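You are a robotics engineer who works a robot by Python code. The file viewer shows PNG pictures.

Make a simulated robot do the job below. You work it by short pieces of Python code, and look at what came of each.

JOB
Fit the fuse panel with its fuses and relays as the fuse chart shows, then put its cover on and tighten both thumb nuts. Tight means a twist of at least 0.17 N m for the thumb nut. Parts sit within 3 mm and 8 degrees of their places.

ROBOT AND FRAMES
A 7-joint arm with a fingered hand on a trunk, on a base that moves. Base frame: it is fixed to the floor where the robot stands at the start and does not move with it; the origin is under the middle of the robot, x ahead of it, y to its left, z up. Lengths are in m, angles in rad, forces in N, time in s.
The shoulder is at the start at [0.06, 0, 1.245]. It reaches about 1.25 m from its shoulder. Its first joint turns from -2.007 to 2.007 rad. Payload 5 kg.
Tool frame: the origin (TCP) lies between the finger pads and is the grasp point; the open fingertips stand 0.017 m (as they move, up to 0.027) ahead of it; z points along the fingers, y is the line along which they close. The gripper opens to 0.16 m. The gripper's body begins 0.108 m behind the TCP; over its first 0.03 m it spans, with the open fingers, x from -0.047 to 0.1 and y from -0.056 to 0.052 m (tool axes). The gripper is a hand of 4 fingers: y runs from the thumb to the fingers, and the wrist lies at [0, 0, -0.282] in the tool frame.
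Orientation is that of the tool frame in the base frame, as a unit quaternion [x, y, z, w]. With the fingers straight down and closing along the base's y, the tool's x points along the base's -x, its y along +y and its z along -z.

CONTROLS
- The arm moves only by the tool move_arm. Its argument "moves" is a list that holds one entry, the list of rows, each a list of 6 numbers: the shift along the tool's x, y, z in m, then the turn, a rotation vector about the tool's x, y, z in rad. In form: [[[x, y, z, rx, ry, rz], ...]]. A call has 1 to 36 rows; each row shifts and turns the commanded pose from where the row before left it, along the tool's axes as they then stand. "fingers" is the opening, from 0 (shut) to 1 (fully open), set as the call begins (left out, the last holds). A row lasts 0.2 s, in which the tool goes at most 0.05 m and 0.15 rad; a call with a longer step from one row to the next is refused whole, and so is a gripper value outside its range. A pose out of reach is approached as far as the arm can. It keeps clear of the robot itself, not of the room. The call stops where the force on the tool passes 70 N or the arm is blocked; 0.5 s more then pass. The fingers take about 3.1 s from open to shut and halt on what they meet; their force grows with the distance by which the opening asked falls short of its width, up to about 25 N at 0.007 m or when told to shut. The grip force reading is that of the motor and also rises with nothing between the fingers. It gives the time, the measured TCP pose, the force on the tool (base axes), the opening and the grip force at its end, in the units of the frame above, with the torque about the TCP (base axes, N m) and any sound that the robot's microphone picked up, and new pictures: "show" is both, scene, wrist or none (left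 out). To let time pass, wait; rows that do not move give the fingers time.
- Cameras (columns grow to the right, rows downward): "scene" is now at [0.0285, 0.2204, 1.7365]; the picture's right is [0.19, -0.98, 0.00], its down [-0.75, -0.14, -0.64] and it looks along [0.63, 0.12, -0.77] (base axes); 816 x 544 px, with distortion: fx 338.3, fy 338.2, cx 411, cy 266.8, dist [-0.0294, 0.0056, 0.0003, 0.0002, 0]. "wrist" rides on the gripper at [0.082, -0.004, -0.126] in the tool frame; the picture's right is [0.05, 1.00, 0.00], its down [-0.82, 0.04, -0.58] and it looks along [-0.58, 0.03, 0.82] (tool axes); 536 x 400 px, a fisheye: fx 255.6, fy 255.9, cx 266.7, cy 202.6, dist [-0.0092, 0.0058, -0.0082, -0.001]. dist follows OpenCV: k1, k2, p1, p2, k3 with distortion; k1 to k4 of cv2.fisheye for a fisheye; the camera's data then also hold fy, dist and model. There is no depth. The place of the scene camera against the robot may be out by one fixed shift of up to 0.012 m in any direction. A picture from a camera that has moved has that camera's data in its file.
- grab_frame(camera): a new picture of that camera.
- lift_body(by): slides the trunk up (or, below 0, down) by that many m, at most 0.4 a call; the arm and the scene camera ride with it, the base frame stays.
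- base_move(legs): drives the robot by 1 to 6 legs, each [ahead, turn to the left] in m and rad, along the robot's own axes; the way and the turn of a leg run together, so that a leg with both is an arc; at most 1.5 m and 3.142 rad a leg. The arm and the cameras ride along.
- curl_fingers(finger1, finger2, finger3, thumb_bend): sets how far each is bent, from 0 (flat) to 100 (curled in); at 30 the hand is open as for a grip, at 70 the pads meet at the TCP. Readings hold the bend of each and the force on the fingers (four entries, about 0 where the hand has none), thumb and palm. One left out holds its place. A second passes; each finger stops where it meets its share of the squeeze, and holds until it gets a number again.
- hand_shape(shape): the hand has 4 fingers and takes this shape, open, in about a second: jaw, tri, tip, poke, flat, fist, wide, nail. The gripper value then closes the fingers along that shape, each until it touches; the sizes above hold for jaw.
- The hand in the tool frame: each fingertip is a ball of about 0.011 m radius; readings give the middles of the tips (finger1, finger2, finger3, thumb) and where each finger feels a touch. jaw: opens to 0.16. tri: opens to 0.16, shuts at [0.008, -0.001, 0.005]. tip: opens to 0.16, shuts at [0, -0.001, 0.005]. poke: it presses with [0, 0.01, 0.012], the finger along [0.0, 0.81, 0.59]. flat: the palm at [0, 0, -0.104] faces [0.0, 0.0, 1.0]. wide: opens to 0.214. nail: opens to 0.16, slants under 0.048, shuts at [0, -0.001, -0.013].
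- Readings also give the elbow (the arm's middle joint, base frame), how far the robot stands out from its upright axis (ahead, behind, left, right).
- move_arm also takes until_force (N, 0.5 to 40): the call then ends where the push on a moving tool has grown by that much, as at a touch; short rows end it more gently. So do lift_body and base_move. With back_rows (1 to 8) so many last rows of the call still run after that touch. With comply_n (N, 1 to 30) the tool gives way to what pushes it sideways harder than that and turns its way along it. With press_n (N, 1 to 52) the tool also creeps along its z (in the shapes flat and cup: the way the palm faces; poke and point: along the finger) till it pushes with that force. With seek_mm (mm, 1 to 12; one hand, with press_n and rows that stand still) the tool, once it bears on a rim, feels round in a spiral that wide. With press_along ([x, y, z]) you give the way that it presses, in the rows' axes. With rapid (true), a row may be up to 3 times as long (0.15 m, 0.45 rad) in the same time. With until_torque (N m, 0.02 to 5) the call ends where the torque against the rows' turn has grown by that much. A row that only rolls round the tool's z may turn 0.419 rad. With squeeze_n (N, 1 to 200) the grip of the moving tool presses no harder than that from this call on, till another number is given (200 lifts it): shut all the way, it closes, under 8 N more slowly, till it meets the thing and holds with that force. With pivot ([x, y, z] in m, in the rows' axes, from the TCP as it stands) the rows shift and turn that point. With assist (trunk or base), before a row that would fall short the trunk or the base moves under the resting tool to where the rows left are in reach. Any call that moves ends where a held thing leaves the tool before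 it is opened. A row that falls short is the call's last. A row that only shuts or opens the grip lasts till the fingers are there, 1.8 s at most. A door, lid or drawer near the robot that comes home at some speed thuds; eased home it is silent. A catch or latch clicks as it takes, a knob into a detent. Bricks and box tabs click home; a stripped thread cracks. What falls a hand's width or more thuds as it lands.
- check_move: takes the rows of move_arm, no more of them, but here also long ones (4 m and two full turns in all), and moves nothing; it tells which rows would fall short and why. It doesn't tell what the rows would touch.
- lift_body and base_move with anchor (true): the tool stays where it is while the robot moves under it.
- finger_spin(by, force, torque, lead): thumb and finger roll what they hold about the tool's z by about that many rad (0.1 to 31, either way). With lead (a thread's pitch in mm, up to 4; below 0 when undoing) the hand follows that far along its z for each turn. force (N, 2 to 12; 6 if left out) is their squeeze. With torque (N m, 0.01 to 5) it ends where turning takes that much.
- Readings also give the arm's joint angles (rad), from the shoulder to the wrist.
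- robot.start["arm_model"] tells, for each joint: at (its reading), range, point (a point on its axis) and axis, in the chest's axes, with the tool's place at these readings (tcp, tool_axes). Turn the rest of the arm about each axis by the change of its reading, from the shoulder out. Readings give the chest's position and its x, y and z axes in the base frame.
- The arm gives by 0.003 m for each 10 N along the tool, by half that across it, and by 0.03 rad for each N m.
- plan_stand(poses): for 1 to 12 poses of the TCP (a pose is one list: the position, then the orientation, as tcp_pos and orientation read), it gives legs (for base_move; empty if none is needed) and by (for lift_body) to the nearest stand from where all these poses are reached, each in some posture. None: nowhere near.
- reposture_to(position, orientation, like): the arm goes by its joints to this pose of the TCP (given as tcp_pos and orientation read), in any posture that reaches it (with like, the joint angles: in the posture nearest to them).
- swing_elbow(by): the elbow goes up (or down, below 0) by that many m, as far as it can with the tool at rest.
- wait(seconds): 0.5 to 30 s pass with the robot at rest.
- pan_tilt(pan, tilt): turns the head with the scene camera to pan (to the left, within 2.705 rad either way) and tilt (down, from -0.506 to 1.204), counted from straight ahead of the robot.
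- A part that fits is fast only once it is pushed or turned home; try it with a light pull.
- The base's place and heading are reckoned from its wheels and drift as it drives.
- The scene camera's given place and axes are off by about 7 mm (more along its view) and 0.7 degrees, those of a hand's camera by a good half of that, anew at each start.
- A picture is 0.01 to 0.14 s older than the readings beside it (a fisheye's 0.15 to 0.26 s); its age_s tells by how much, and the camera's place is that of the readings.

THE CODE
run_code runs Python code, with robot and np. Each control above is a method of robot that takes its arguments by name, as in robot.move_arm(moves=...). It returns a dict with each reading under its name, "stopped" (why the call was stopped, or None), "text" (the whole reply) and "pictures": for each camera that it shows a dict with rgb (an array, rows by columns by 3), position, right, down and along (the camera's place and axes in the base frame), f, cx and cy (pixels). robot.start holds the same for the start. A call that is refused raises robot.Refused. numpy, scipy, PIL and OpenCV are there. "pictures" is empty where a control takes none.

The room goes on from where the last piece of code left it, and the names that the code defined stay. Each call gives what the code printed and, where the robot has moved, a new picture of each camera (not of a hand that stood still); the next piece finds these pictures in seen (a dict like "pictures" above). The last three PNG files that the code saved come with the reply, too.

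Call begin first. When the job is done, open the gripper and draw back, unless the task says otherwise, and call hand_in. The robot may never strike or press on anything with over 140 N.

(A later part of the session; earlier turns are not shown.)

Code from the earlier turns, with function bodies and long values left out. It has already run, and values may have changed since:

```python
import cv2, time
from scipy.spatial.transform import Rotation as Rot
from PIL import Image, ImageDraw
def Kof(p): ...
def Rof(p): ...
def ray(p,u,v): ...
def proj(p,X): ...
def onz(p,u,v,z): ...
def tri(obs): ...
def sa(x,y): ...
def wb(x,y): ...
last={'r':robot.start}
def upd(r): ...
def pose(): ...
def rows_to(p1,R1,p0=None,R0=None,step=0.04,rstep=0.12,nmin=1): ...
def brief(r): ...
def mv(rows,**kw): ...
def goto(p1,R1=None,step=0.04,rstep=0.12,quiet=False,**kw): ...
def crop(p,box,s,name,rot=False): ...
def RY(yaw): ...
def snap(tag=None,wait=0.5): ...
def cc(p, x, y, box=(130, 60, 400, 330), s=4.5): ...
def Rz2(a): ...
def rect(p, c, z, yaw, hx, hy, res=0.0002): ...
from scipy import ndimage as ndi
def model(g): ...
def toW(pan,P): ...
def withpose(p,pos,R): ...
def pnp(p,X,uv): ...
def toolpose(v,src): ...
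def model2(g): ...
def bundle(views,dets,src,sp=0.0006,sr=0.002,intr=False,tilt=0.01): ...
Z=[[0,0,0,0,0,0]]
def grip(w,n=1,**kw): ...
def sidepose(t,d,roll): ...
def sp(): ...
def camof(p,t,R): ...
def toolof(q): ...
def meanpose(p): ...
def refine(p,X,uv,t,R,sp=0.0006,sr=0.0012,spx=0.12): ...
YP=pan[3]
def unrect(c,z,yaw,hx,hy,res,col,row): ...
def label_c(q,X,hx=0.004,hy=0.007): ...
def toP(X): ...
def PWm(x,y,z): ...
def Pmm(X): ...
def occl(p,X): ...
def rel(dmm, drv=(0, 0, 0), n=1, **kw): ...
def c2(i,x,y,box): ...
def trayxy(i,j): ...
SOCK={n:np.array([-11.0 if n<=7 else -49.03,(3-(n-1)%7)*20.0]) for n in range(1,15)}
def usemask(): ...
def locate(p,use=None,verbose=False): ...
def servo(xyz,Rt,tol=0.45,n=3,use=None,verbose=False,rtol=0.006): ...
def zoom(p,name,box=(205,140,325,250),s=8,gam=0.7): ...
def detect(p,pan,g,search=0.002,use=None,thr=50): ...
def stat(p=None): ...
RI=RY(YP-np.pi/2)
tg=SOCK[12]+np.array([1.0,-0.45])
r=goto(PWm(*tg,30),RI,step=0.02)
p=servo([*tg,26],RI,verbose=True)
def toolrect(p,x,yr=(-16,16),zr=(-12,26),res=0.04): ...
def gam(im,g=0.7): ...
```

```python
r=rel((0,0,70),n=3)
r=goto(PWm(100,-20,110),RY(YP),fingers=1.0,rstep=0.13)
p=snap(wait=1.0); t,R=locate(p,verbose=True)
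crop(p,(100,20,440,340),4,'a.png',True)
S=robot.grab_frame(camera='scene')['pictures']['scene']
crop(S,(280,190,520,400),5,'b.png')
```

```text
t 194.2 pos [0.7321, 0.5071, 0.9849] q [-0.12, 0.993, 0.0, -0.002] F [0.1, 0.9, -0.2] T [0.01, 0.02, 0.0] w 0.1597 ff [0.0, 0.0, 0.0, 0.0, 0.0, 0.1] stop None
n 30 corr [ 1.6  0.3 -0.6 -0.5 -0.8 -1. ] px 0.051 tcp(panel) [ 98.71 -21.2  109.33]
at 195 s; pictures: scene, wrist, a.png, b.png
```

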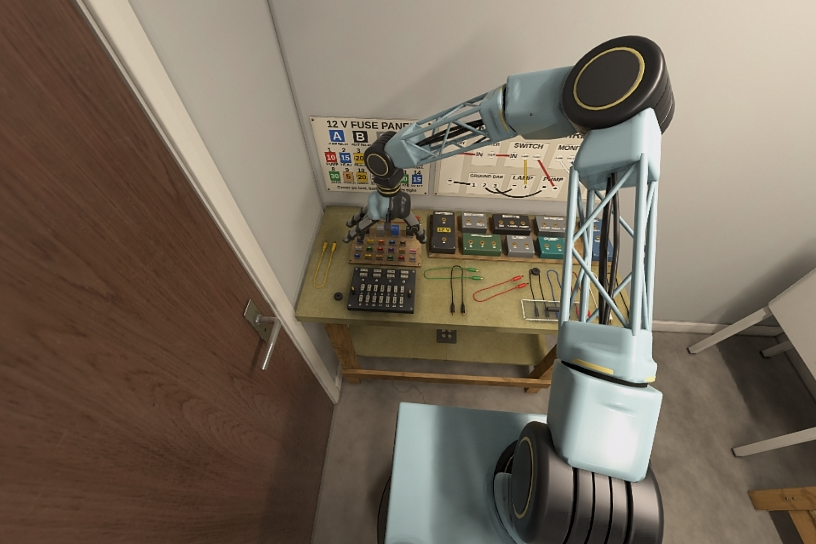

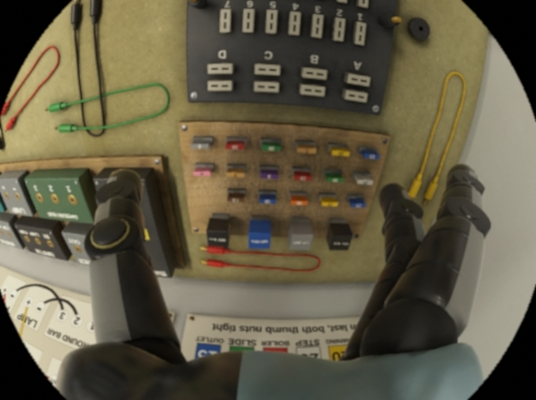

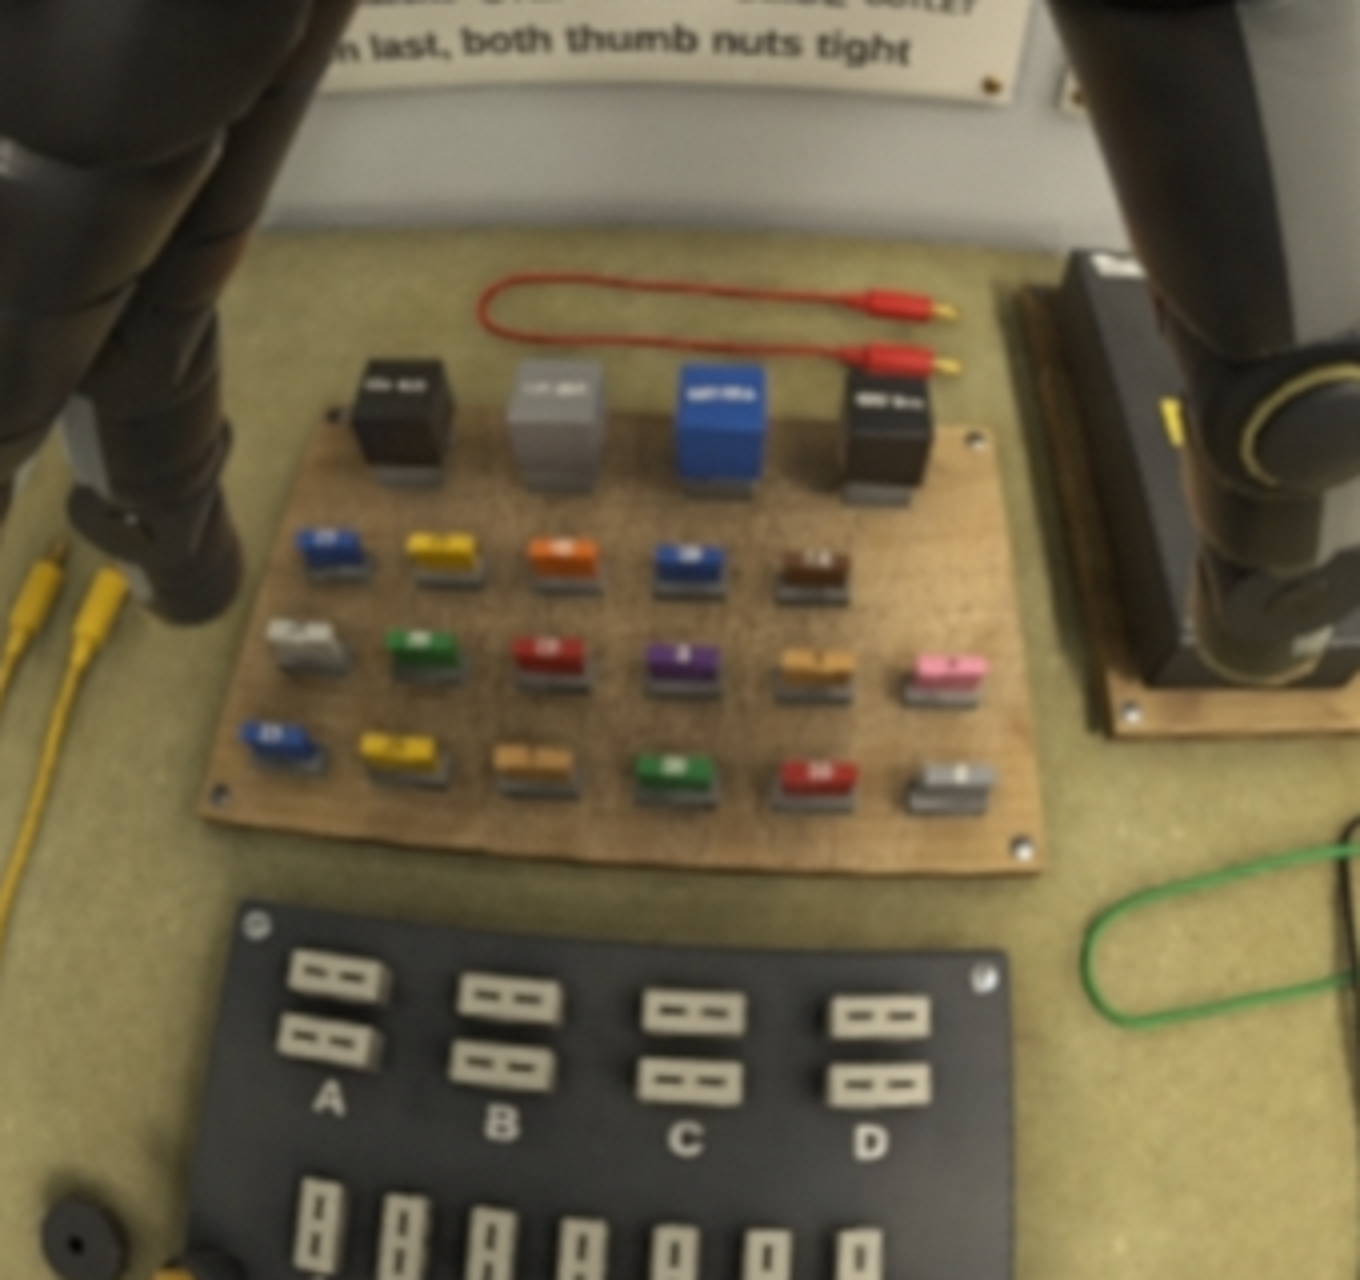

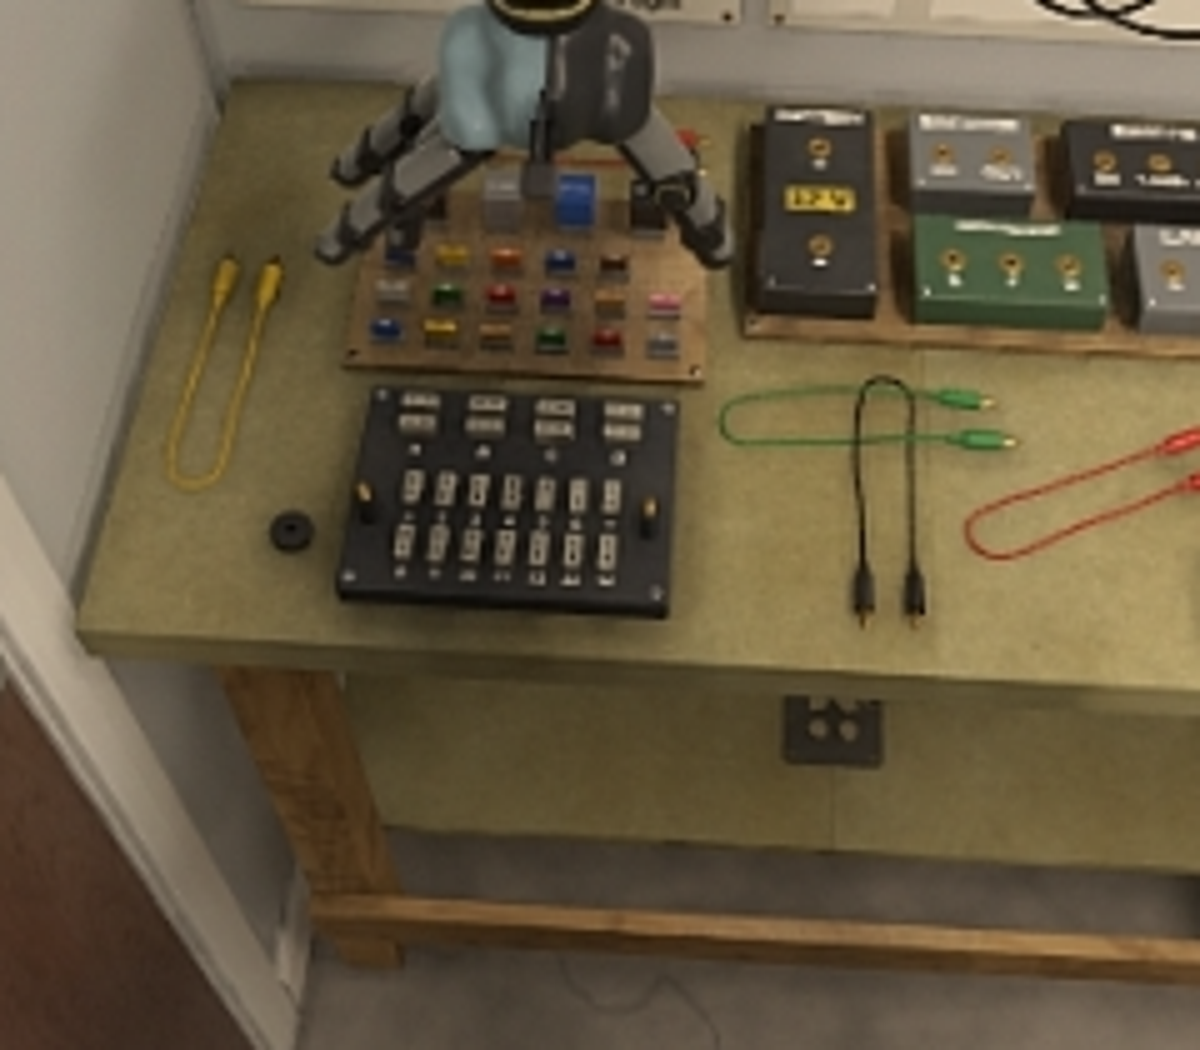

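```python
xy=trayxy(2,4)+np.array([0,0.6])
r=goto(PWm(*xy,60),RY(YP),fingers=0.0135/0.16); r=mv(Z*10)
r=goto(PWm(*xy,12),RY(YP),step=0.02)
p=servo([*xy,4],RY(YP),n=4); stat(); z0=zoom(p,None,s=5)
r=rel((0,0,-8),n=16,until_force=3); brief(r)
p=snap(); t,R=locate(p,verbose=True); stat(); z1=zoom(p,None,s=5)
Image.fromarray(np.hstack([z0,z1])).save('a.png')
```

```text
t 196.0 pos [0.7555, 0.4871, 0.9331] q [-0.123, 0.992, -0.001, 0.001] F [0.5, 0.5, 0.4] T [0.0, 0.01, -0.01] w 0.1329 ff [0.0, 0.0, 0.1, 0.0, 0.0, 0.1] stop None
t 199.6 pos [0.7513, 0.4817, 0.8873] q [-0.118, 0.993, 0.003, 0.002] F [0.4, 0.2, 0.7] T [0.01, 0.0, -0.01] w 0.0135 ff [0.0, 0.0, 0.1, 0.0, 0.1, 0.1] stop None
at [112.36 -48.87   4.16] rot err [ 0.0017  0.004  -0.0055] iters 2
  F [0.18, 0.0, 0.23] T [-0.01, 0.0, -0.02] ff [0.0, 0.0, 0.1, 0.0, 0.1, 0.0] gf 0.1 w 0.0135 bend [2.0, 72.0, 1.0, 58.0] touch None 
t 205.8 pos [0.754, 0.4855, 0.8735] q [-0.122, 0.992, -0.001, 0.002] F [-0.8, -0.3, 1.5] T [0.03, -0.03, -0.03] w 0.0135 ff [0.1, 0.4, 0.0, 0.0, 0.8, 0.0] stop stopped in row 16: the force on the tool changed by as much as was asked; the commanded pose now lies on the row's line, as far along as the tool got
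n 21 corr [ 0.4  0.6  0.1  0.1  0.1 -0.1] px 0.054 tcp(panel) [113.77 -47.85  -1.24]
  F [0.09, -0.01, 1.2] T [0.0, 0.01, -0.01] ff [0.0, 0.2, 0.0, 0.1, 0.7, 0.1] gf 0.0 w 0.0135 bend [2.0, 72.0, 1.0, 58.0] touch [None, [-0.0004, 0.0257, -0.0029], None, [-0.0005, -0.0274, -0.0023]]
at 206 s; pictures: scene, wrist, a.png
```

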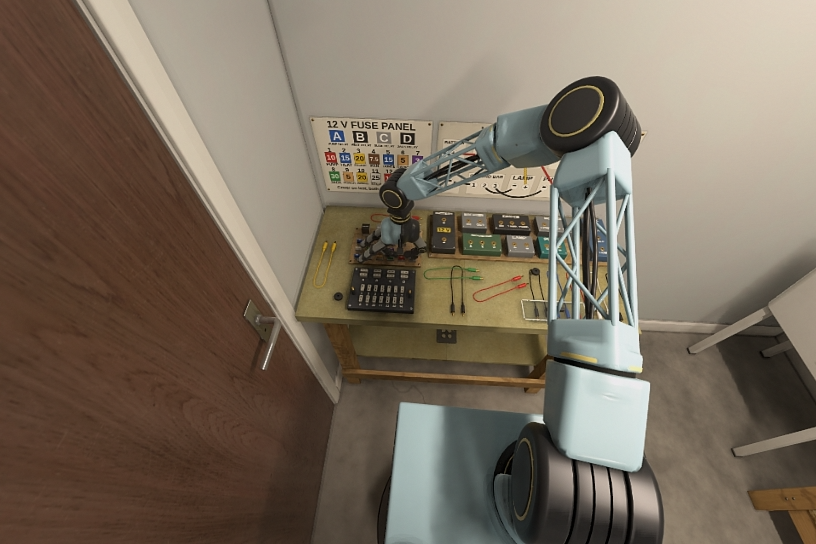

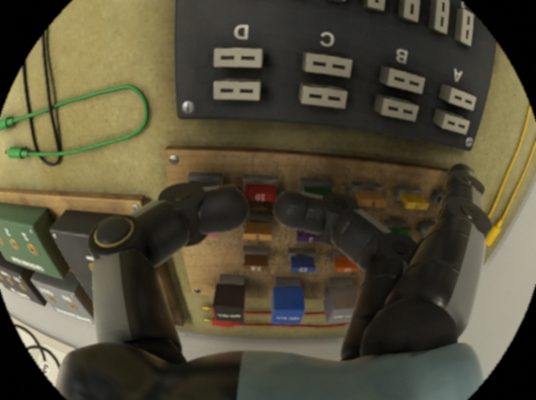

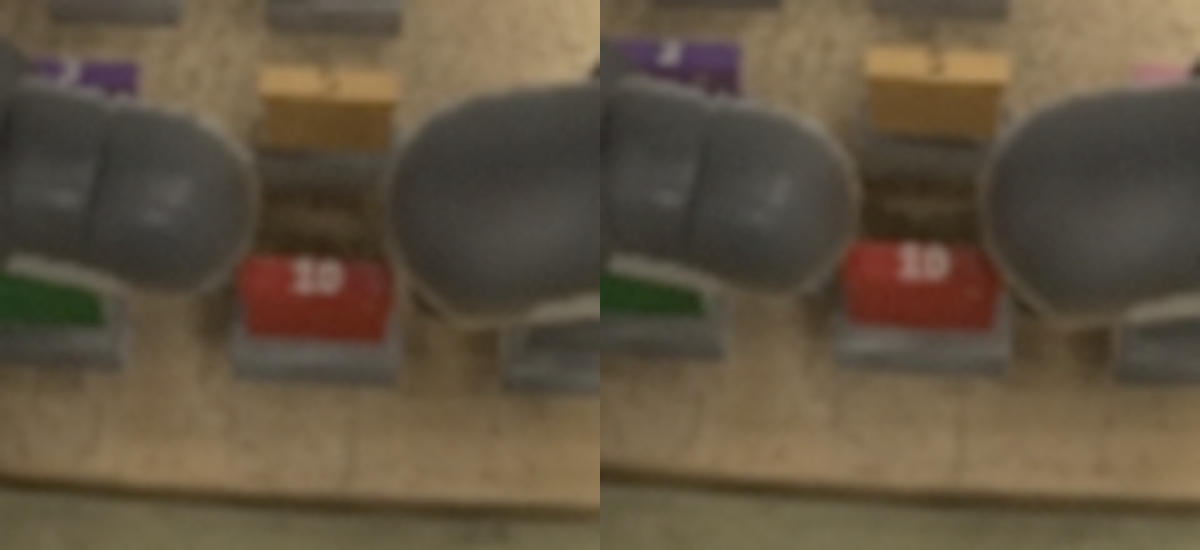

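```python
r=rel((-1.2,-0.6,0),n=1)
r=grip(0.0085,n=1,squeeze_n=8); stat()
for k in range(6):
    r=upd(robot.wait(seconds=0.7)); stat()
p=snap(); t,R=locate(p,verbose=True); zoom(p,'a.png',s=6)
```

```text
F [-0.02, 0.63, 1.24] T [0.24, -0.02, 0.09] ff [0.0, 5.0, 3.0, 0.0, 6.0, 0.0] gf 8.3 w 0.0122 bend [16.0, 72.0, 7.0, 58.0] touch [None, [0.0, 0.0091, -0.0021], [-0.0298, 0.1164, -0.0016], [0.0008, -0.0092, -0.002]] 
  F [-0.74, 2.21, 2.57] T [0.38, 0.03, 0.09] ff [0.0, 5.3, 3.5, 0.0, 5.9, 0.0] gf 7.8 w 0.0115 bend [26.0, 72.0, 7.0, 58.0] touch [None, [0.0004, 0.0088, -0.0031], [-0.03, 0.1163, -0.0013], [0.0008, -0.0104, -0.0024]] 
  F [-0.06, 0.56, 2.27] T [0.02, 0.0, 0.04] ff [0.0, 2.0, 0.0, 0.0, 0.0, 0.0] gf 0.0 w 0.0079 bend [5.0, 74.0, 0.0, 59.0] touch [None, [0.001, 0.0073, -0.0034], None, None] 
  F [0.29, -0.69, 2.49] T [0.03, 0.0, 0.0] ff [0.0, 3.4, 0.0, 0.1, 0.0, 0.0] gf 0.0 w 0.0078 bend [2.0, 73.0, 2.0, 59.0] touch [None, [0.0008, 0.0069, -0.0015], None, None] 
  F [0.06, -0.74, 3.96] T [0.04, 0.0, 0.01] ff [0.0, 4.0, 0.1, 0.0, 0.0, 0.0] gf 0.1 w 0.0079 bend [2.0, 73.0, 2.0, 59.0] touch [None, [0.001, 0.0073, -0.0026], None, None] 
  F [0.32, -0.75, 4.37] T [0.05, 0.0, 0.01] ff [0.0, 4.8, 0.0, 0.0, 0.1, 0.0] gf 0.0 w 0.0088 bend [2.0, 73.0, 2.0, 59.0] touch [None, [0.0003, 0.0078, -0.0025], None, None] 
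  F [0.06, -0.74, 5.17] T [0.0, 0.01, -0.01] ff [0.0, 4.8, 0.1, 0.0, 0.0, 0.0] gf 0.0 w 0.0089 bend [2.0, 72.0, 2.0, 59.0] touch [None, [0.0009, 0.008, -0.0021], None, None] 
n 21 corr [-0.4  0.8  0.  -0.4 -0.6 -0.1] px 0.071 tcp(panel) [112.46 -49.18   0.44]
at 213 s; pictures: scene, wrist, a.png
```

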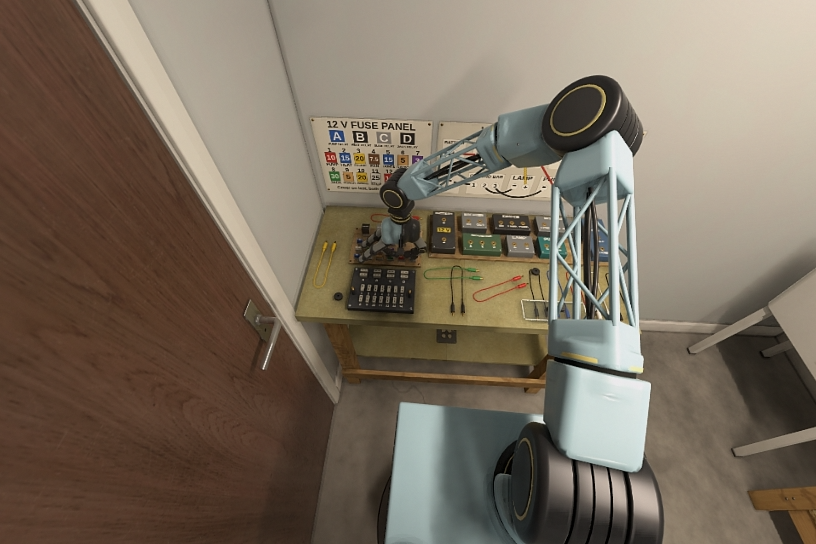

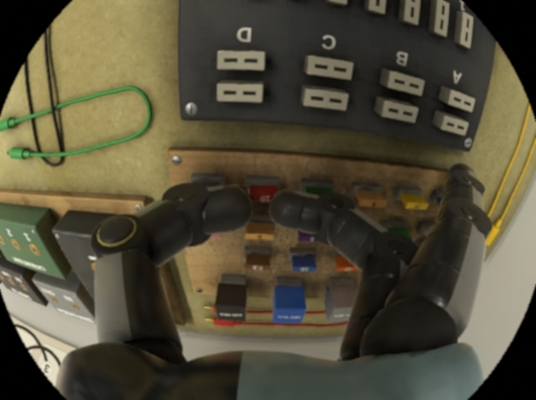

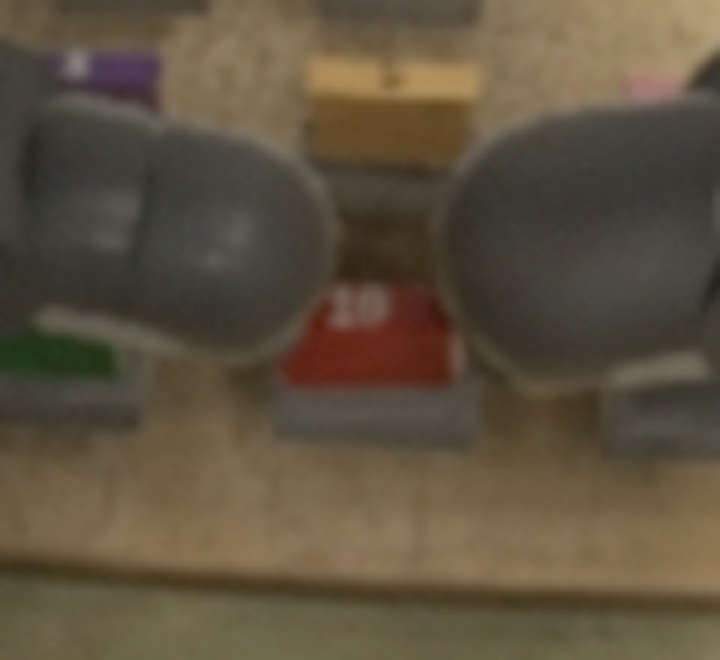

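```python
r=rel((0,0,6),n=3)
r=grip(0.0138,n=3,squeeze_n=200); stat()
p=servo([*xy,2.5],RY(YP),n=4); stat(); z0=zoom(p,None,s=5)
r=rel((0,0,-7),n=14,until_force=4); brief(r)
p=snap(); t,R=locate(p,verbose=True); stat(); z1=zoom(p,None,s=5)
r=grip(0.0103,n=1); stat()
for k in range(6):
    r=upd(robot.wait(seconds=0.7)); stat()
    if r['bend'][0]>10: break
p=snap(); t,R=locate(p,verbose=True); z2=zoom(p,None,s=5)
Image.fromarray(np.hstack([z0,z1,z2])).save('a.png')
```

```text
F [-0.1, 0.5, 1.97] T [-0.02, 0.03, 0.02] ff [0.1, 1.5, 0.0, 0.1, 0.1, 0.0] gf 0.0 w 0.0152 bend [2.0, 71.0, 2.0, 58.0] touch [None, [0.0013, 0.0128, -0.0006], None, None] 
at [112.62 -49.07   2.04] rot err [ 0.0016  0.0045 -0.0051] iters 1
  F [-0.14, -0.3, 0.43] T [-0.01, 0.05, 0.03] ff [0.0, 0.1, 0.0, 0.1, 0.0, 0.0] gf 0.0 w 0.0137 bend [2.0, 72.0, 2.0, 58.0] touch None 
t 219.8 pos [0.7527, 0.4849, 0.8754] q [-0.123, 0.992, -0.002, 0.002] F [-0.2, 0.2, 1.3] T [-0.03, 0.01, 0.02] w 0.0137 ff [0.0, 0.0, 0.0, 0.0, 1.7, 0.0] stop stopped in row 11: the force on the tool changed by as much as was asked; the commanded pose now lies on the row's line, as far along as the tool got
n 21 corr [ 0.9  0.1 -0.7  0.7 -0.1 -0.9] px 0.032 tcp(panel) [112.35 -48.8   -1.07]
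  F [0.23, 0.09, 1.61] T [-0.06, 0.01, 0.0] ff [0.1, 0.1, 0.0, 0.1, 1.6, 0.0] gf 0.0 w 0.0138 bend [2.0, 72.0, 2.0, 58.0] touch [None, None, None, [-0.0003, -0.0269, -0.0028]] 
  F [-0.42, 0.34, 2.25] T [0.39, -0.02, 0.06] ff [0.1, 6.2, 3.3, 0.1, 6.1, 0.1] gf 7.1 w 0.0118 bend [16.0, 72.0, 10.0, 58.0] touch [None, [-0.0001, 0.0091, -0.0021], [-0.0294, 0.1144, -0.001], [-0.0008, -0.0098, -0.0019]] 
  F [-0.26, 0.79, 3.68] T [0.52, -0.05, 0.08] ff [0.0, 3.5, 4.3, 0.0, 4.3, 0.0] gf 4.5 w 0.0115 bend [24.0, 72.0, 12.0, 58.0] touch [None, [-0.0004, 0.0094, -0.0017], [-0.0306, 0.1129, 0.0003], [0.0002, -0.01, -0.0017]] 
n 21 corr [ 0.5 -0.6 -1.  -2.6 -1.3  0.6] px 0.042 tcp(panel) [112.31 -48.01   0.12]
at 223 s; pictures: scene, wrist, a.png
```

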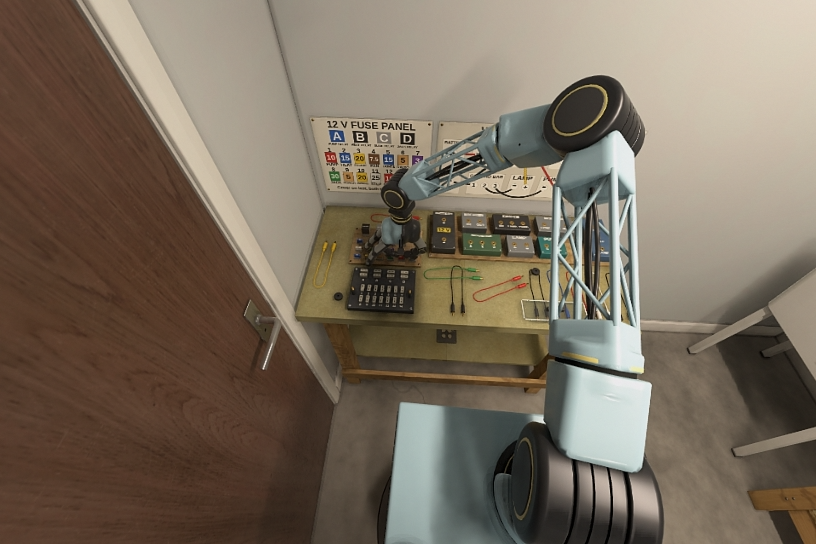

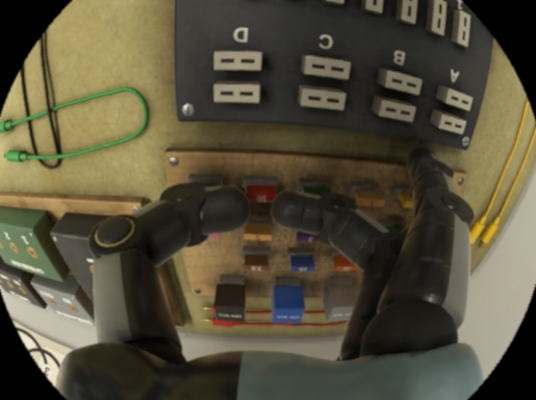

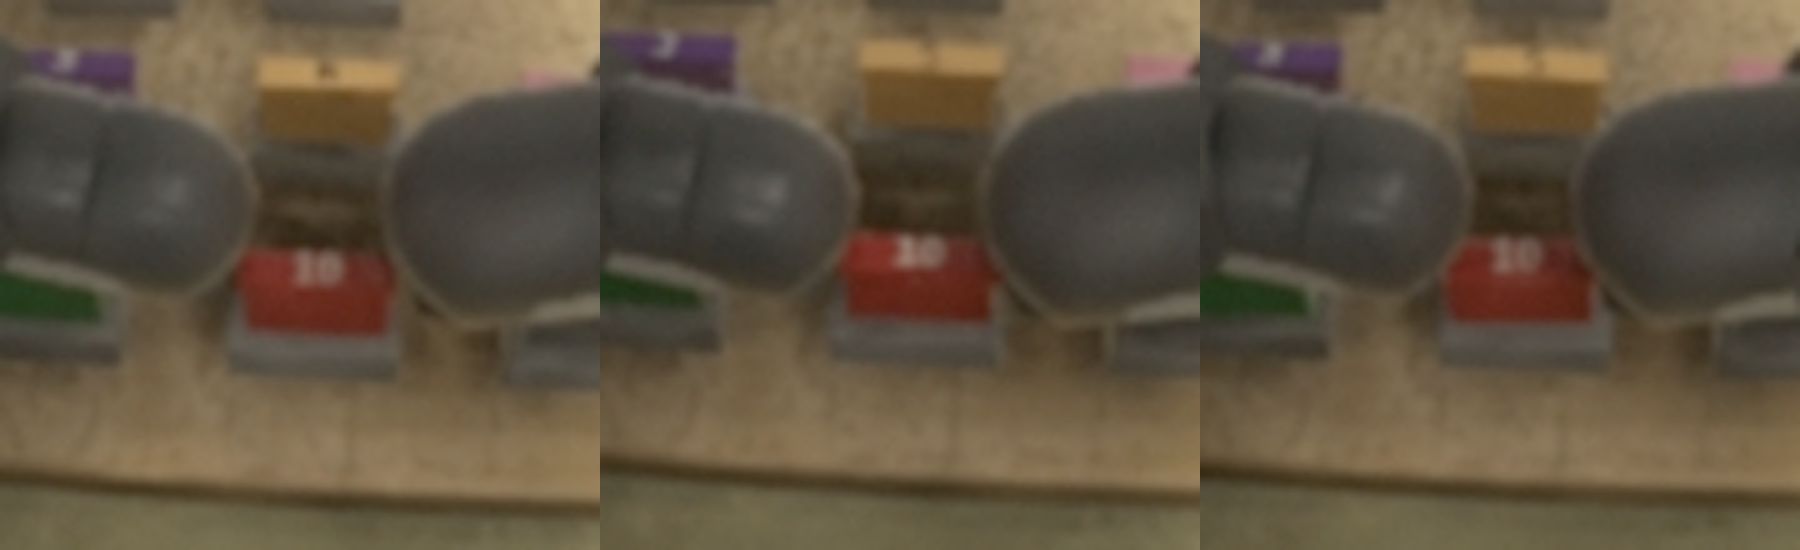

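```python
stat()
r=rel((0,0,21),n=5); brief(r); stat()
zs=[]
for k in range(3):
    p=snap(wait=2.0); stat(); zs.append(zoom(p,None,s=5))
t,R=locate(p,verbose=True)
Image.fromarray(np.hstack(zs)).save('a.png')
```

```text
F [0.13, 0.44, 3.85] T [0.53, 0.0, 0.08] ff [0.0, 0.0, 4.3, 0.1, 0.0, 0.0] gf 0.0 w 0.0097 bend [22.0, 74.0, 12.0, 59.0] touch [None, None, [-0.0306, 0.1132, -0.0006], None] 
t 223.4 pos [0.753, 0.4833, 0.875] q [-0.12, 0.993, 0.004, 0.002] F [0.6, -0.6, 1.6] T [0.02, 0.04, -0.02] w 0.01 ff [0.0, 1.5, 0.0, 0.0, 0.2, 0.1] stop stopped in row 1: the held thing left the tool; the commanded pose is now the measured one
  F [0.6, -0.6, 1.6] T [0.02, 0.04, -0.02] ff [0.0, 1.5, 0.0, 0.0, 0.2, 0.1] gf 0.1 w 0.01 bend [1.0, 73.0, 2.0, 59.0] touch [None, [0.0013, 0.0087, -0.0019], None, None] 
  F [0.09, -0.31, 2.63] T [0.02, 0.03, 0.0] ff [0.0, 3.3, 0.0, 0.1, 0.0, 0.0] gf 0.0 w 0.0099 bend [1.0, 72.0, 2.0, 59.0] touch [None, [0.0011, 0.0083, -0.0015], None, None] 
  F [-0.04, -0.35, 3.34] T [0.04, 0.0, -0.02] ff [0.1, 3.2, 0.1, 0.0, 0.1, 0.0] gf 0.0 w 0.0101 bend [1.0, 72.0, 2.0, 59.0] touch [None, [0.0012, 0.0072, -0.0016], None, None] 
  F [-0.28, -0.49, 3.07] T [0.05, -0.01, 0.01] ff [0.0, 3.1, 0.1, 0.1, 0.1, 0.1] gf 0.1 w 0.0101 bend [1.0, 72.0, 2.0, 59.0] touch [None, [0.0009, 0.0073, -0.0019], None, None] 
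n 21 corr [-0.6 -0.2 -0.1 -0.   0.5  0. ] px 0.036 tcp(panel) [112.31 -49.11   0.41]
at 230 s; pictures: scene, wrist, a.png
```

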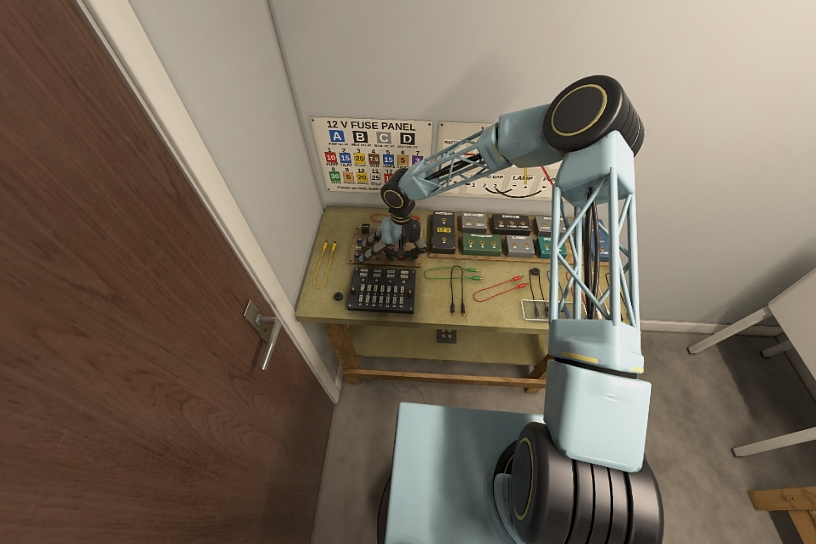

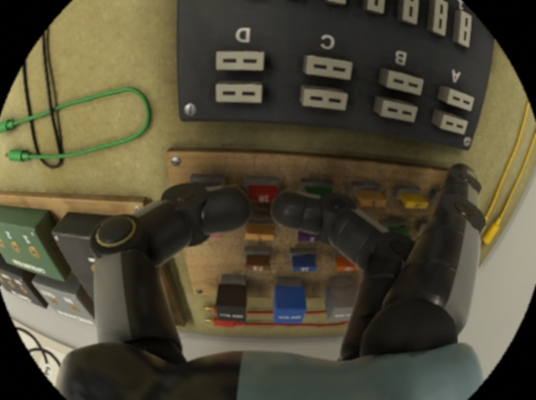

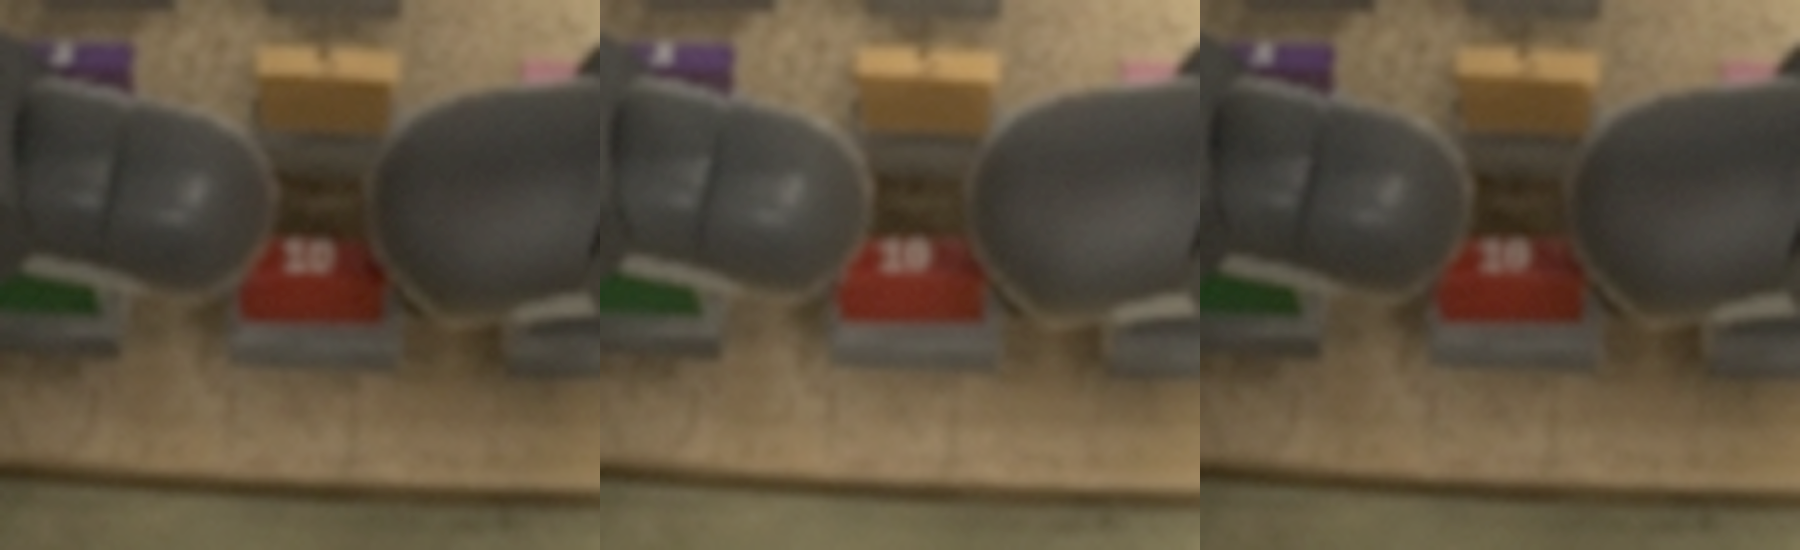

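```python
r=rel((0,0,8),n=3); r=rel((0,0,45),n=2)
r=grip(0.016,n=3); print(r['bend'],r['fingertips'])
r=upd(robot.curl_fingers(finger2=73)); print(r['bend'],r['fingertips'])
r=upd(robot.curl_fingers(thumb_bend=60)); print(r['bend'],r['fingertips'])
p=snap(); z0=zoom(p,None,box=(165,140,365,260),s=4)
r=upd(robot.curl_fingers(finger2=85)); print(r['bend'],r['fingertips'])
p=snap(); z1=zoom(p,None,box=(165,140,365,260),s=4)
r=upd(robot.curl_fingers(finger2=66,thumb_bend=66)); print(r['bend'],r['fingertips'])
p=snap(); z2=zoom(p,None,box=(165,140,365,260),s=4)
Image.fromarray(np.vstack([z0,z1,z2])).save('a.png')
```

```text
[1.0, 71.0, 2.0, 57.0] [[0.0297, 0.1247, -0.0138], [0.0001, 0.0179, -0.0115], [-0.0302, 0.1231, -0.013], [-0.0004, -0.0211, -0.0144]]
[1.0, 76.0, 2.0, 56.0] [[0.0297, 0.1247, -0.0138], [-0.0005, 0.0008, -0.0068], [-0.0302, 0.1231, -0.013], [-0.0004, -0.0211, -0.0144]]
[1.0, 73.0, 2.0, 60.0] [[0.0297, 0.1247, -0.0138], [0.0007, 0.0033, 0.0019], [-0.0302, 0.1231, -0.013], [-0.0005, -0.029, 0.0023]]
[1.0, 82.0, 2.0, 60.0] [[0.0297, 0.1247, -0.0138], [0.0004, -0.0135, -0.0135], [-0.0302, 0.1231, -0.013], [-0.0001, -0.0319, 0.0047]]
[1.0, 72.0, 2.0, 79.0] [[0.0297, 0.1247, -0.0138], [0.0002, 0.0105, -0.001], [-0.0302, 0.1231, -0.013], [-0.0002, -0.0137, -0.0013]]
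at 239 s; pictures: scene, wrist, a.png
```

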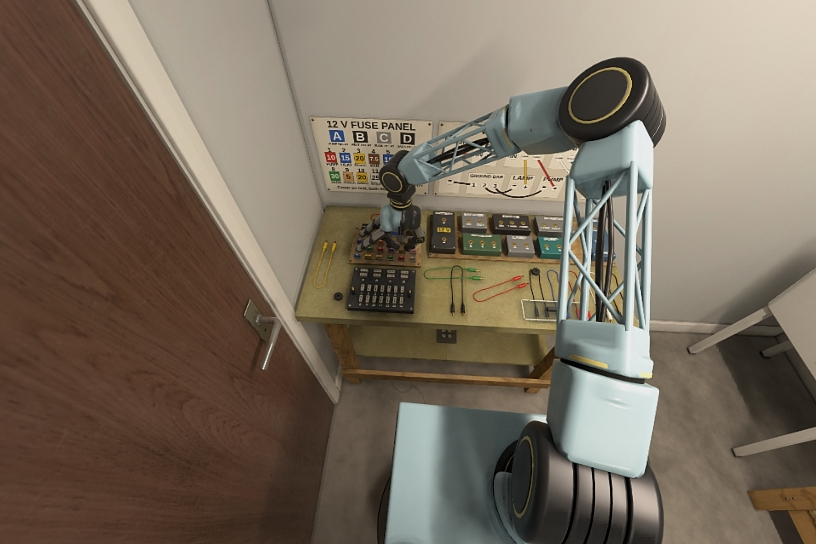

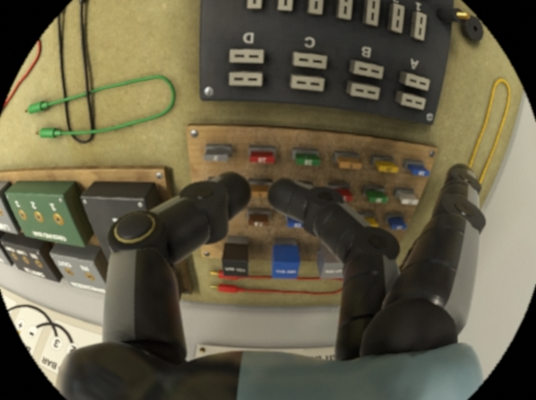

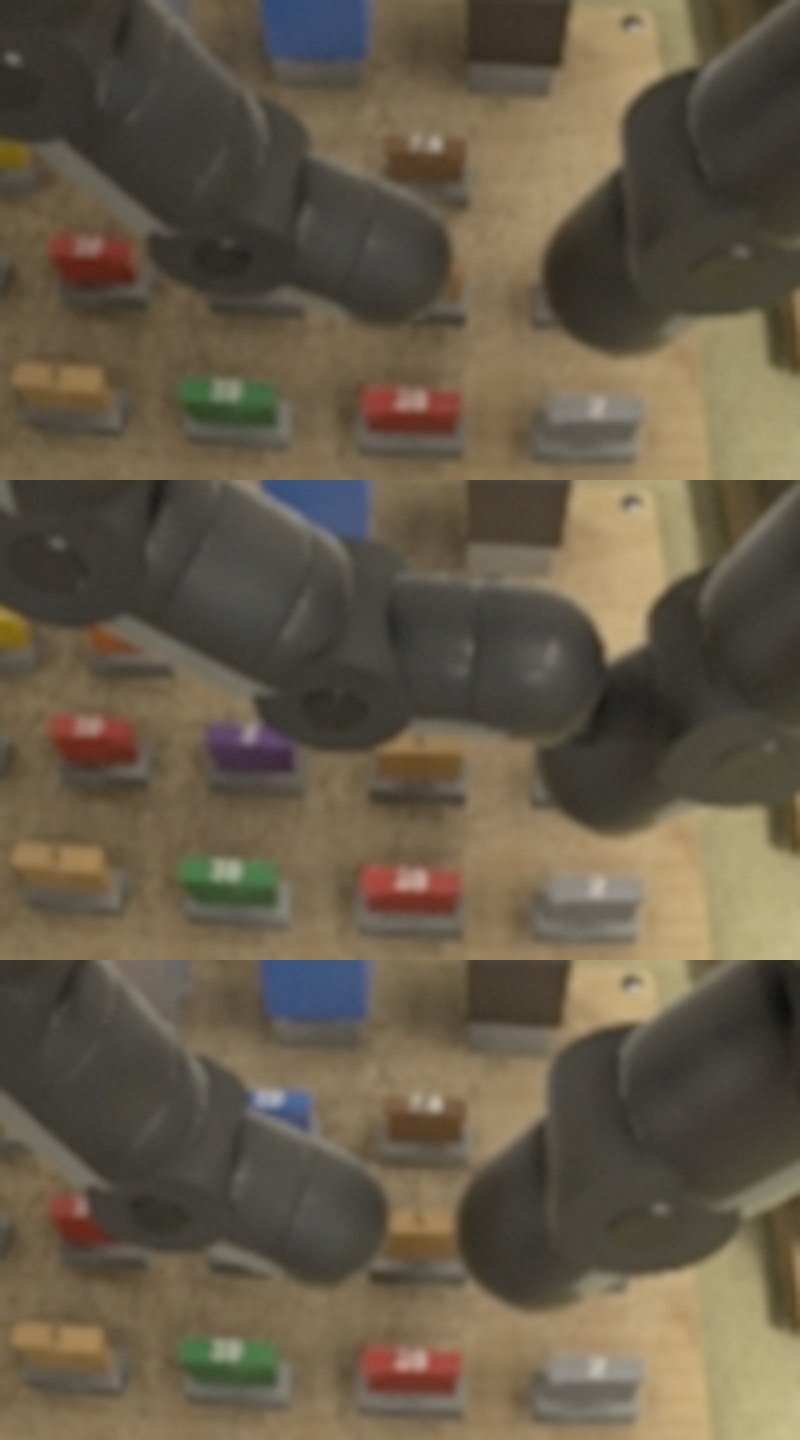

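```python
upd(robot.hand_shape(shape='nail')); r=grip(0.0135,n=14,squeeze_n=200); stat()
r=goto(PWm(*xy,12),RY(YP),step=0.02)
p=servo([*xy,2.5],RY(YP),n=4)
r=rel((0,0,-8),n=16,until_force=7); brief(r)
p=snap(); t,R=locate(p,verbose=True); stat(); z0=zoom(p,None,s=5)
t0=last['r']['t']
r=grip(0.005,n=1,squeeze_n=1.5); print(r['t']-t0); stat()
r=grip(0.0075,n=1,squeeze_n=200); print(r['t']-t0); stat()
for k in range(14):
    r=upd(robot.wait(seconds=0.5)); stat()
    if min(r['finger forces'][1],r['finger forces'][4])>10 or r['bend'][0]>10: break
p=snap(); t,R=locate(p,verbose=True); z1=zoom(p,None,s=5)
r=upd(robot.curl_fingers(finger1=0,finger3=0)); stat()
p=snap(wait=2); stat(); t,R=locate(p,verbose=True); z2=zoom(p,None,s=5)
Image.fromarray(np.hstack([z0,z1,z2])).save('a.png')
```

```text
F [0.02, -0.07, 0.06] T [0.01, 0.0, 0.02] ff [0.1, 0.0, 0.0, 0.1, 0.0, 0.0] gf 0.1 w 0.0142 bend [1.0, 72.0, 1.0, 57.0] touch None 
t 246.3 pos [0.7539, 0.4844, 0.8882] q [-0.12, 0.993, 0.004, 0.002] F [-0.1, -0.4, -1.3] T [0.01, -0.03, -0.02] w 0.0142 ff [0.0, 0.1, 0.0, 0.0, 0.0, 0.0] stop None
at [112.44 -48.75   2.29] rot err [ 0.0021  0.0045 -0.0006] iters 2
t 252.4 pos [0.7519, 0.4844, 0.8743] q [-0.121, 0.993, -0.002, 0.002] F [1.0, 0.4, 2.2] T [-0.03, 0.02, 0.03] w 0.0131 ff [0.0, 0.8, 0.0, 0.0, 1.9, 0.0] stop stopped in row 14: the force on the tool changed by as much as was asked; the commanded pose now lies on the row's line, as far along as the tool got
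n 21 corr [ 0.  -0.1 -0.5  0.4  0.6 -0.6] px 0.036 tcp(panel) [111.57 -48.63  -1.15]
  F [-0.22, 0.62, 2.37] T [-0.03, 0.01, -0.01] ff [0.0, 0.5, 0.0, 0.0, 1.9, 0.0] gf 0.0 w 0.0133 bend [1.0, 72.0, 1.0, 57.0] touch [None, [-0.0004, 0.0259, -0.0035], None, [-0.0001, -0.0271, -0.0025]] 
0.9000000000000057
  F [-0.31, 0.14, 2.05] T [0.09, 0.01, 0.02] ff [0.0, 1.6, 1.2, 0.1, 2.1, 0.1] gf 1.6 w 0.0118 bend [6.0, 72.0, 4.0, 58.0] touch [None, [-0.0019, 0.0092, -0.0022], [-0.0294, 0.1177, -0.0028], [0.0004, -0.0139, -0.0032]] 
1.799999999999983
  F [0.18, 1.19, 2.94] T [0.38, -0.03, 0.1] ff [0.0, 10.3, 3.5, 0.0, 11.5, 0.0] gf 11.2 w 0.0102 bend [18.0, 72.0, 8.0, 58.0] touch [None, [-0.0013, 0.0084, -0.0021], [-0.0308, 0.1159, -0.0019], [-0.0012, -0.0111, -0.0014]] 
  F [-0.16, 0.8, 3.42] T [0.45, 0.0, 0.09] ff [0.0, 7.7, 3.9, 0.0, 9.1, 0.0] gf 9.7 w 0.0101 bend [25.0, 72.0, 9.0, 58.0] touch [None, [-0.0011, 0.0095, -0.002], [-0.0311, 0.1144, -0.0007], [-0.001, -0.01, -0.0018]] 
n 21 corr [-0.3  0.1 -0.6  0.1  0.1  0.6] px 0.051 tcp(panel) [111.02 -48.37  -0.45]
  F [0.54, 0.7, 2.98] T [-0.02, 0.0, 0.02] ff [0.0, 8.9, 0.0, 0.0, 9.2, 0.1] gf 9.1 w 0.1305 bend [2.0, 72.0, 4.0, 58.0] touch [None, [-0.0014, 0.0092, -0.0021], None, [-0.0011, -0.0111, -0.0018]] 
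  F [0.28, 0.81, 2.88] T [-0.02, 0.0, 0.0] ff [0.0, 8.9, 0.0, 0.0, 9.3, 0.0] gf 9.7 w 0.1286 bend [3.0, 72.0, 3.0, 58.0] touch [None, [-0.0008, 0.0089, -0.0016], None, [-0.0012, -0.0108, -0.0026]] 
n 21 corr [-0.4  0.9 -0.4 -0.4  0.1 -0.4] px 0.034 tcp(panel) [111.12 -48.9   -0.94]
at 259 s; pictures: scene, wrist, a.png
```

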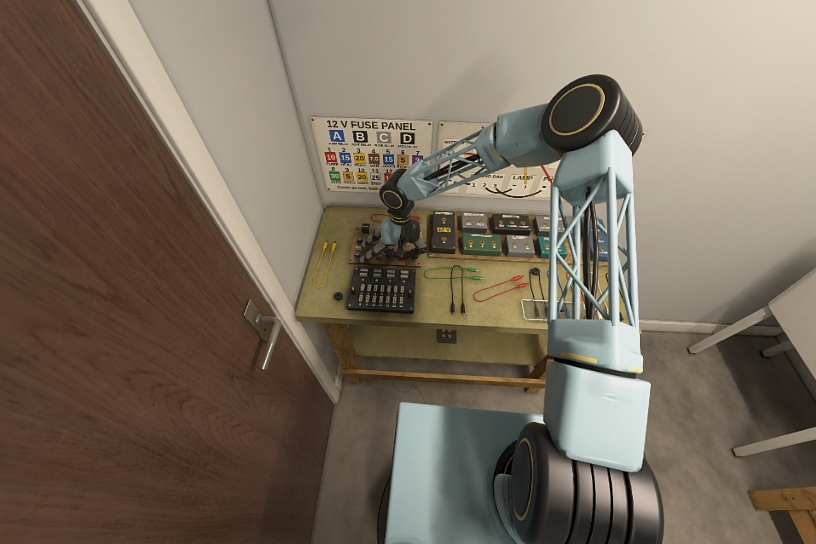

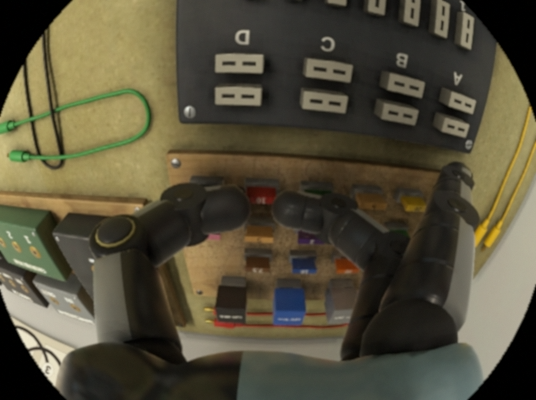

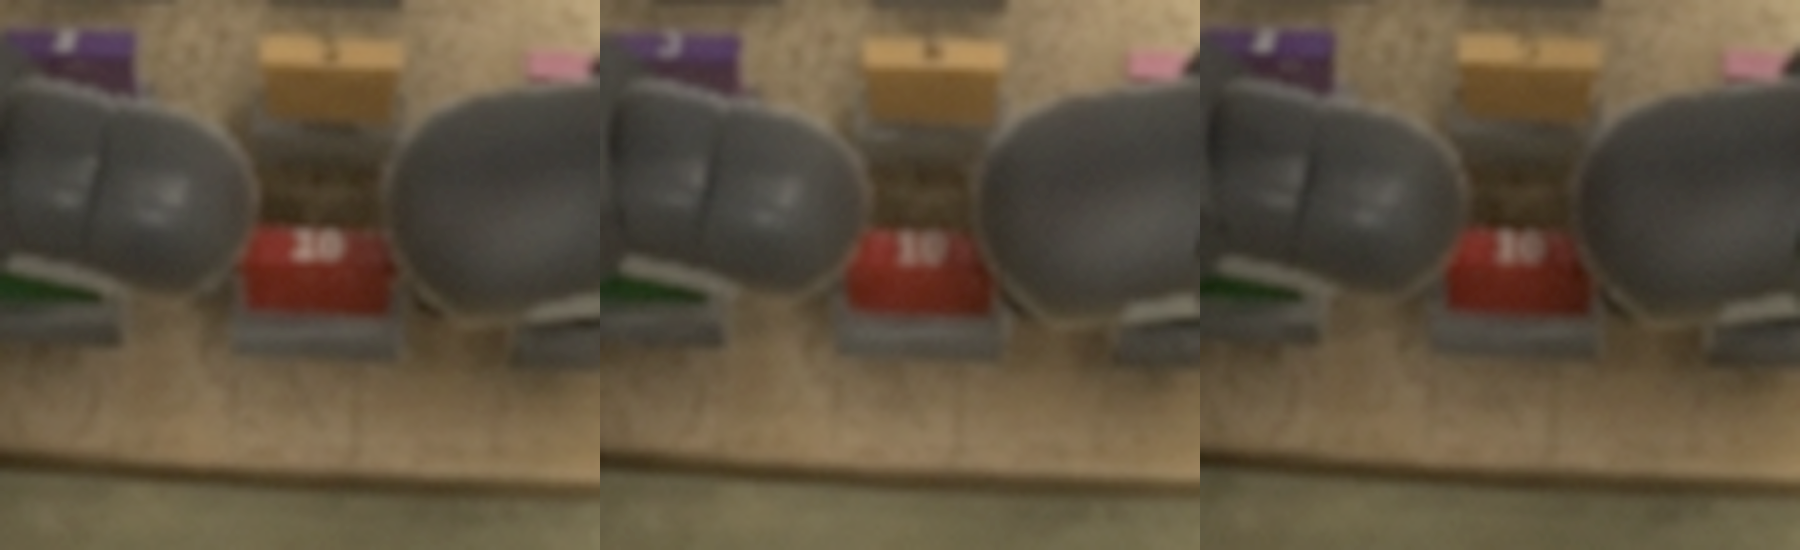

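```python
def fuse_img(p): return cv2.cvtColor(toolrect(p,0,yr=(-6,6),zr=(-8,4),res=0.1),cv2.COLOR_RGB2GRAY).astype(np.float32)
zs=[];f0=fuse_img(p)
def lab(p):
    im=toolrect(p,0,yr=(-5,5),zr=(-8,3),res=0.05).astype(float).min(2); w=np.maximum(im-(0.6*im.max()+0.4*np.median(im)),0); m=ndi.center_of_mass(w); return round(5-m[1]*0.05,2),round(-8+m[0]*0.05,2)
print(lab(p))
for dz in (1.5,1,1,1,1):
    r=rel((0,0,dz),n=2); print(r['stopped'])
    p=snap(); t,R=locate(p,verbose=True); stat(); print(lab(p))
zoom(p,'a.png')
```

```text
(np.float64(0.75), np.float64(-2.49))
None
n 21 corr [-0.2 -0.5 -0.2 -1.8 -0.4 -0.7] px 0.041 tcp(panel) [111.2  -48.87  -0.  ]
  F [0.1, -0.36, 0.4] T [0.02, 0.0, 0.03] ff [0.0, 7.9, 0.0, 0.0, 7.8, 0.0] gf 7.4 w 0.1287 bend [3.0, 72.0, 3.0, 58.0] touch [None, [-0.0012, 0.0088, -0.0027], None, [-0.001, -0.0108, -0.001]] 
(np.float64(0.68), np.float64(-2.31))
None
n 21 corr [-0.7 -0.3 -0.   0.3  0.4 -1.4] px 0.043 tcp(panel) [111.32 -48.68   0.68]
  F [0.03, -0.19, 0.01] T [0.0, 0.01, -0.01] ff [0.1, 7.9, 0.1, 0.0, 7.8, 0.0] gf 7.9 w 0.1287 bend [3.0, 72.0, 3.0, 58.0] touch [None, [-0.0007, 0.0089, -0.0018], None, [-0.0009, -0.0101, -0.0007]] 
(np.float64(0.7), np.float64(-2.23))
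None
n 21 corr [ 0.1 -0.3 -0.3 -1.1 -0.4 -1.3] px 0.035 tcp(panel) [111.44 -48.55   1.6 ]
  F [-0.15, 0.14, -0.3] T [-0.01, -0.01, 0.01] ff [0.0, 7.7, 0.0, 0.0, 7.8, 0.0] gf 7.9 w 0.1287 bend [3.0, 72.0, 3.0, 58.0] touch [None, [-0.0007, 0.0098, -0.0023], None, [-0.0014, -0.0101, -0.0005]] 
(np.float64(0.67), np.float64(-2.26))
None
n 21 corr [-0.2  0.8 -0.2 -0.2  0.8 -0.9] px 0.052 tcp(panel) [111.55 -48.42   2.28]
  F [0.03, -0.05, 0.06] T [0.0, 0.0, -0.03] ff [0.0, 7.8, 0.1, 0.1, 7.8, 0.0] gf 8.1 w 0.1287 bend [3.0, 72.0, 3.0, 58.0] touch [None, [-0.001, 0.009, -0.0018], None, [-0.0014, -0.0098, -0.0005]] 
(np.float64(0.41), np.float64(-2.26))
None
n 21 corr [-0.4  0.7 -0.9 -0.4 -0.1 -1.5] px 0.061 tcp(panel) [111.74 -48.15   4.03]
  F [0.01, -0.1, 0.06] T [-0.01, 0.03, -0.01] ff [0.0, 7.9, 0.1, 0.0, 7.8, 0.1] gf 8.0 w 0.1287 bend [3.0, 72.0, 3.0, 58.0] touch [None, [-0.0007, 0.0081, -0.0017], None, [-0.001, -0.0105, -0.0014]] 
(np.float64(0.46), np.float64(-2.29))
at 264 s; pictures: scene, wrist, a.png
```

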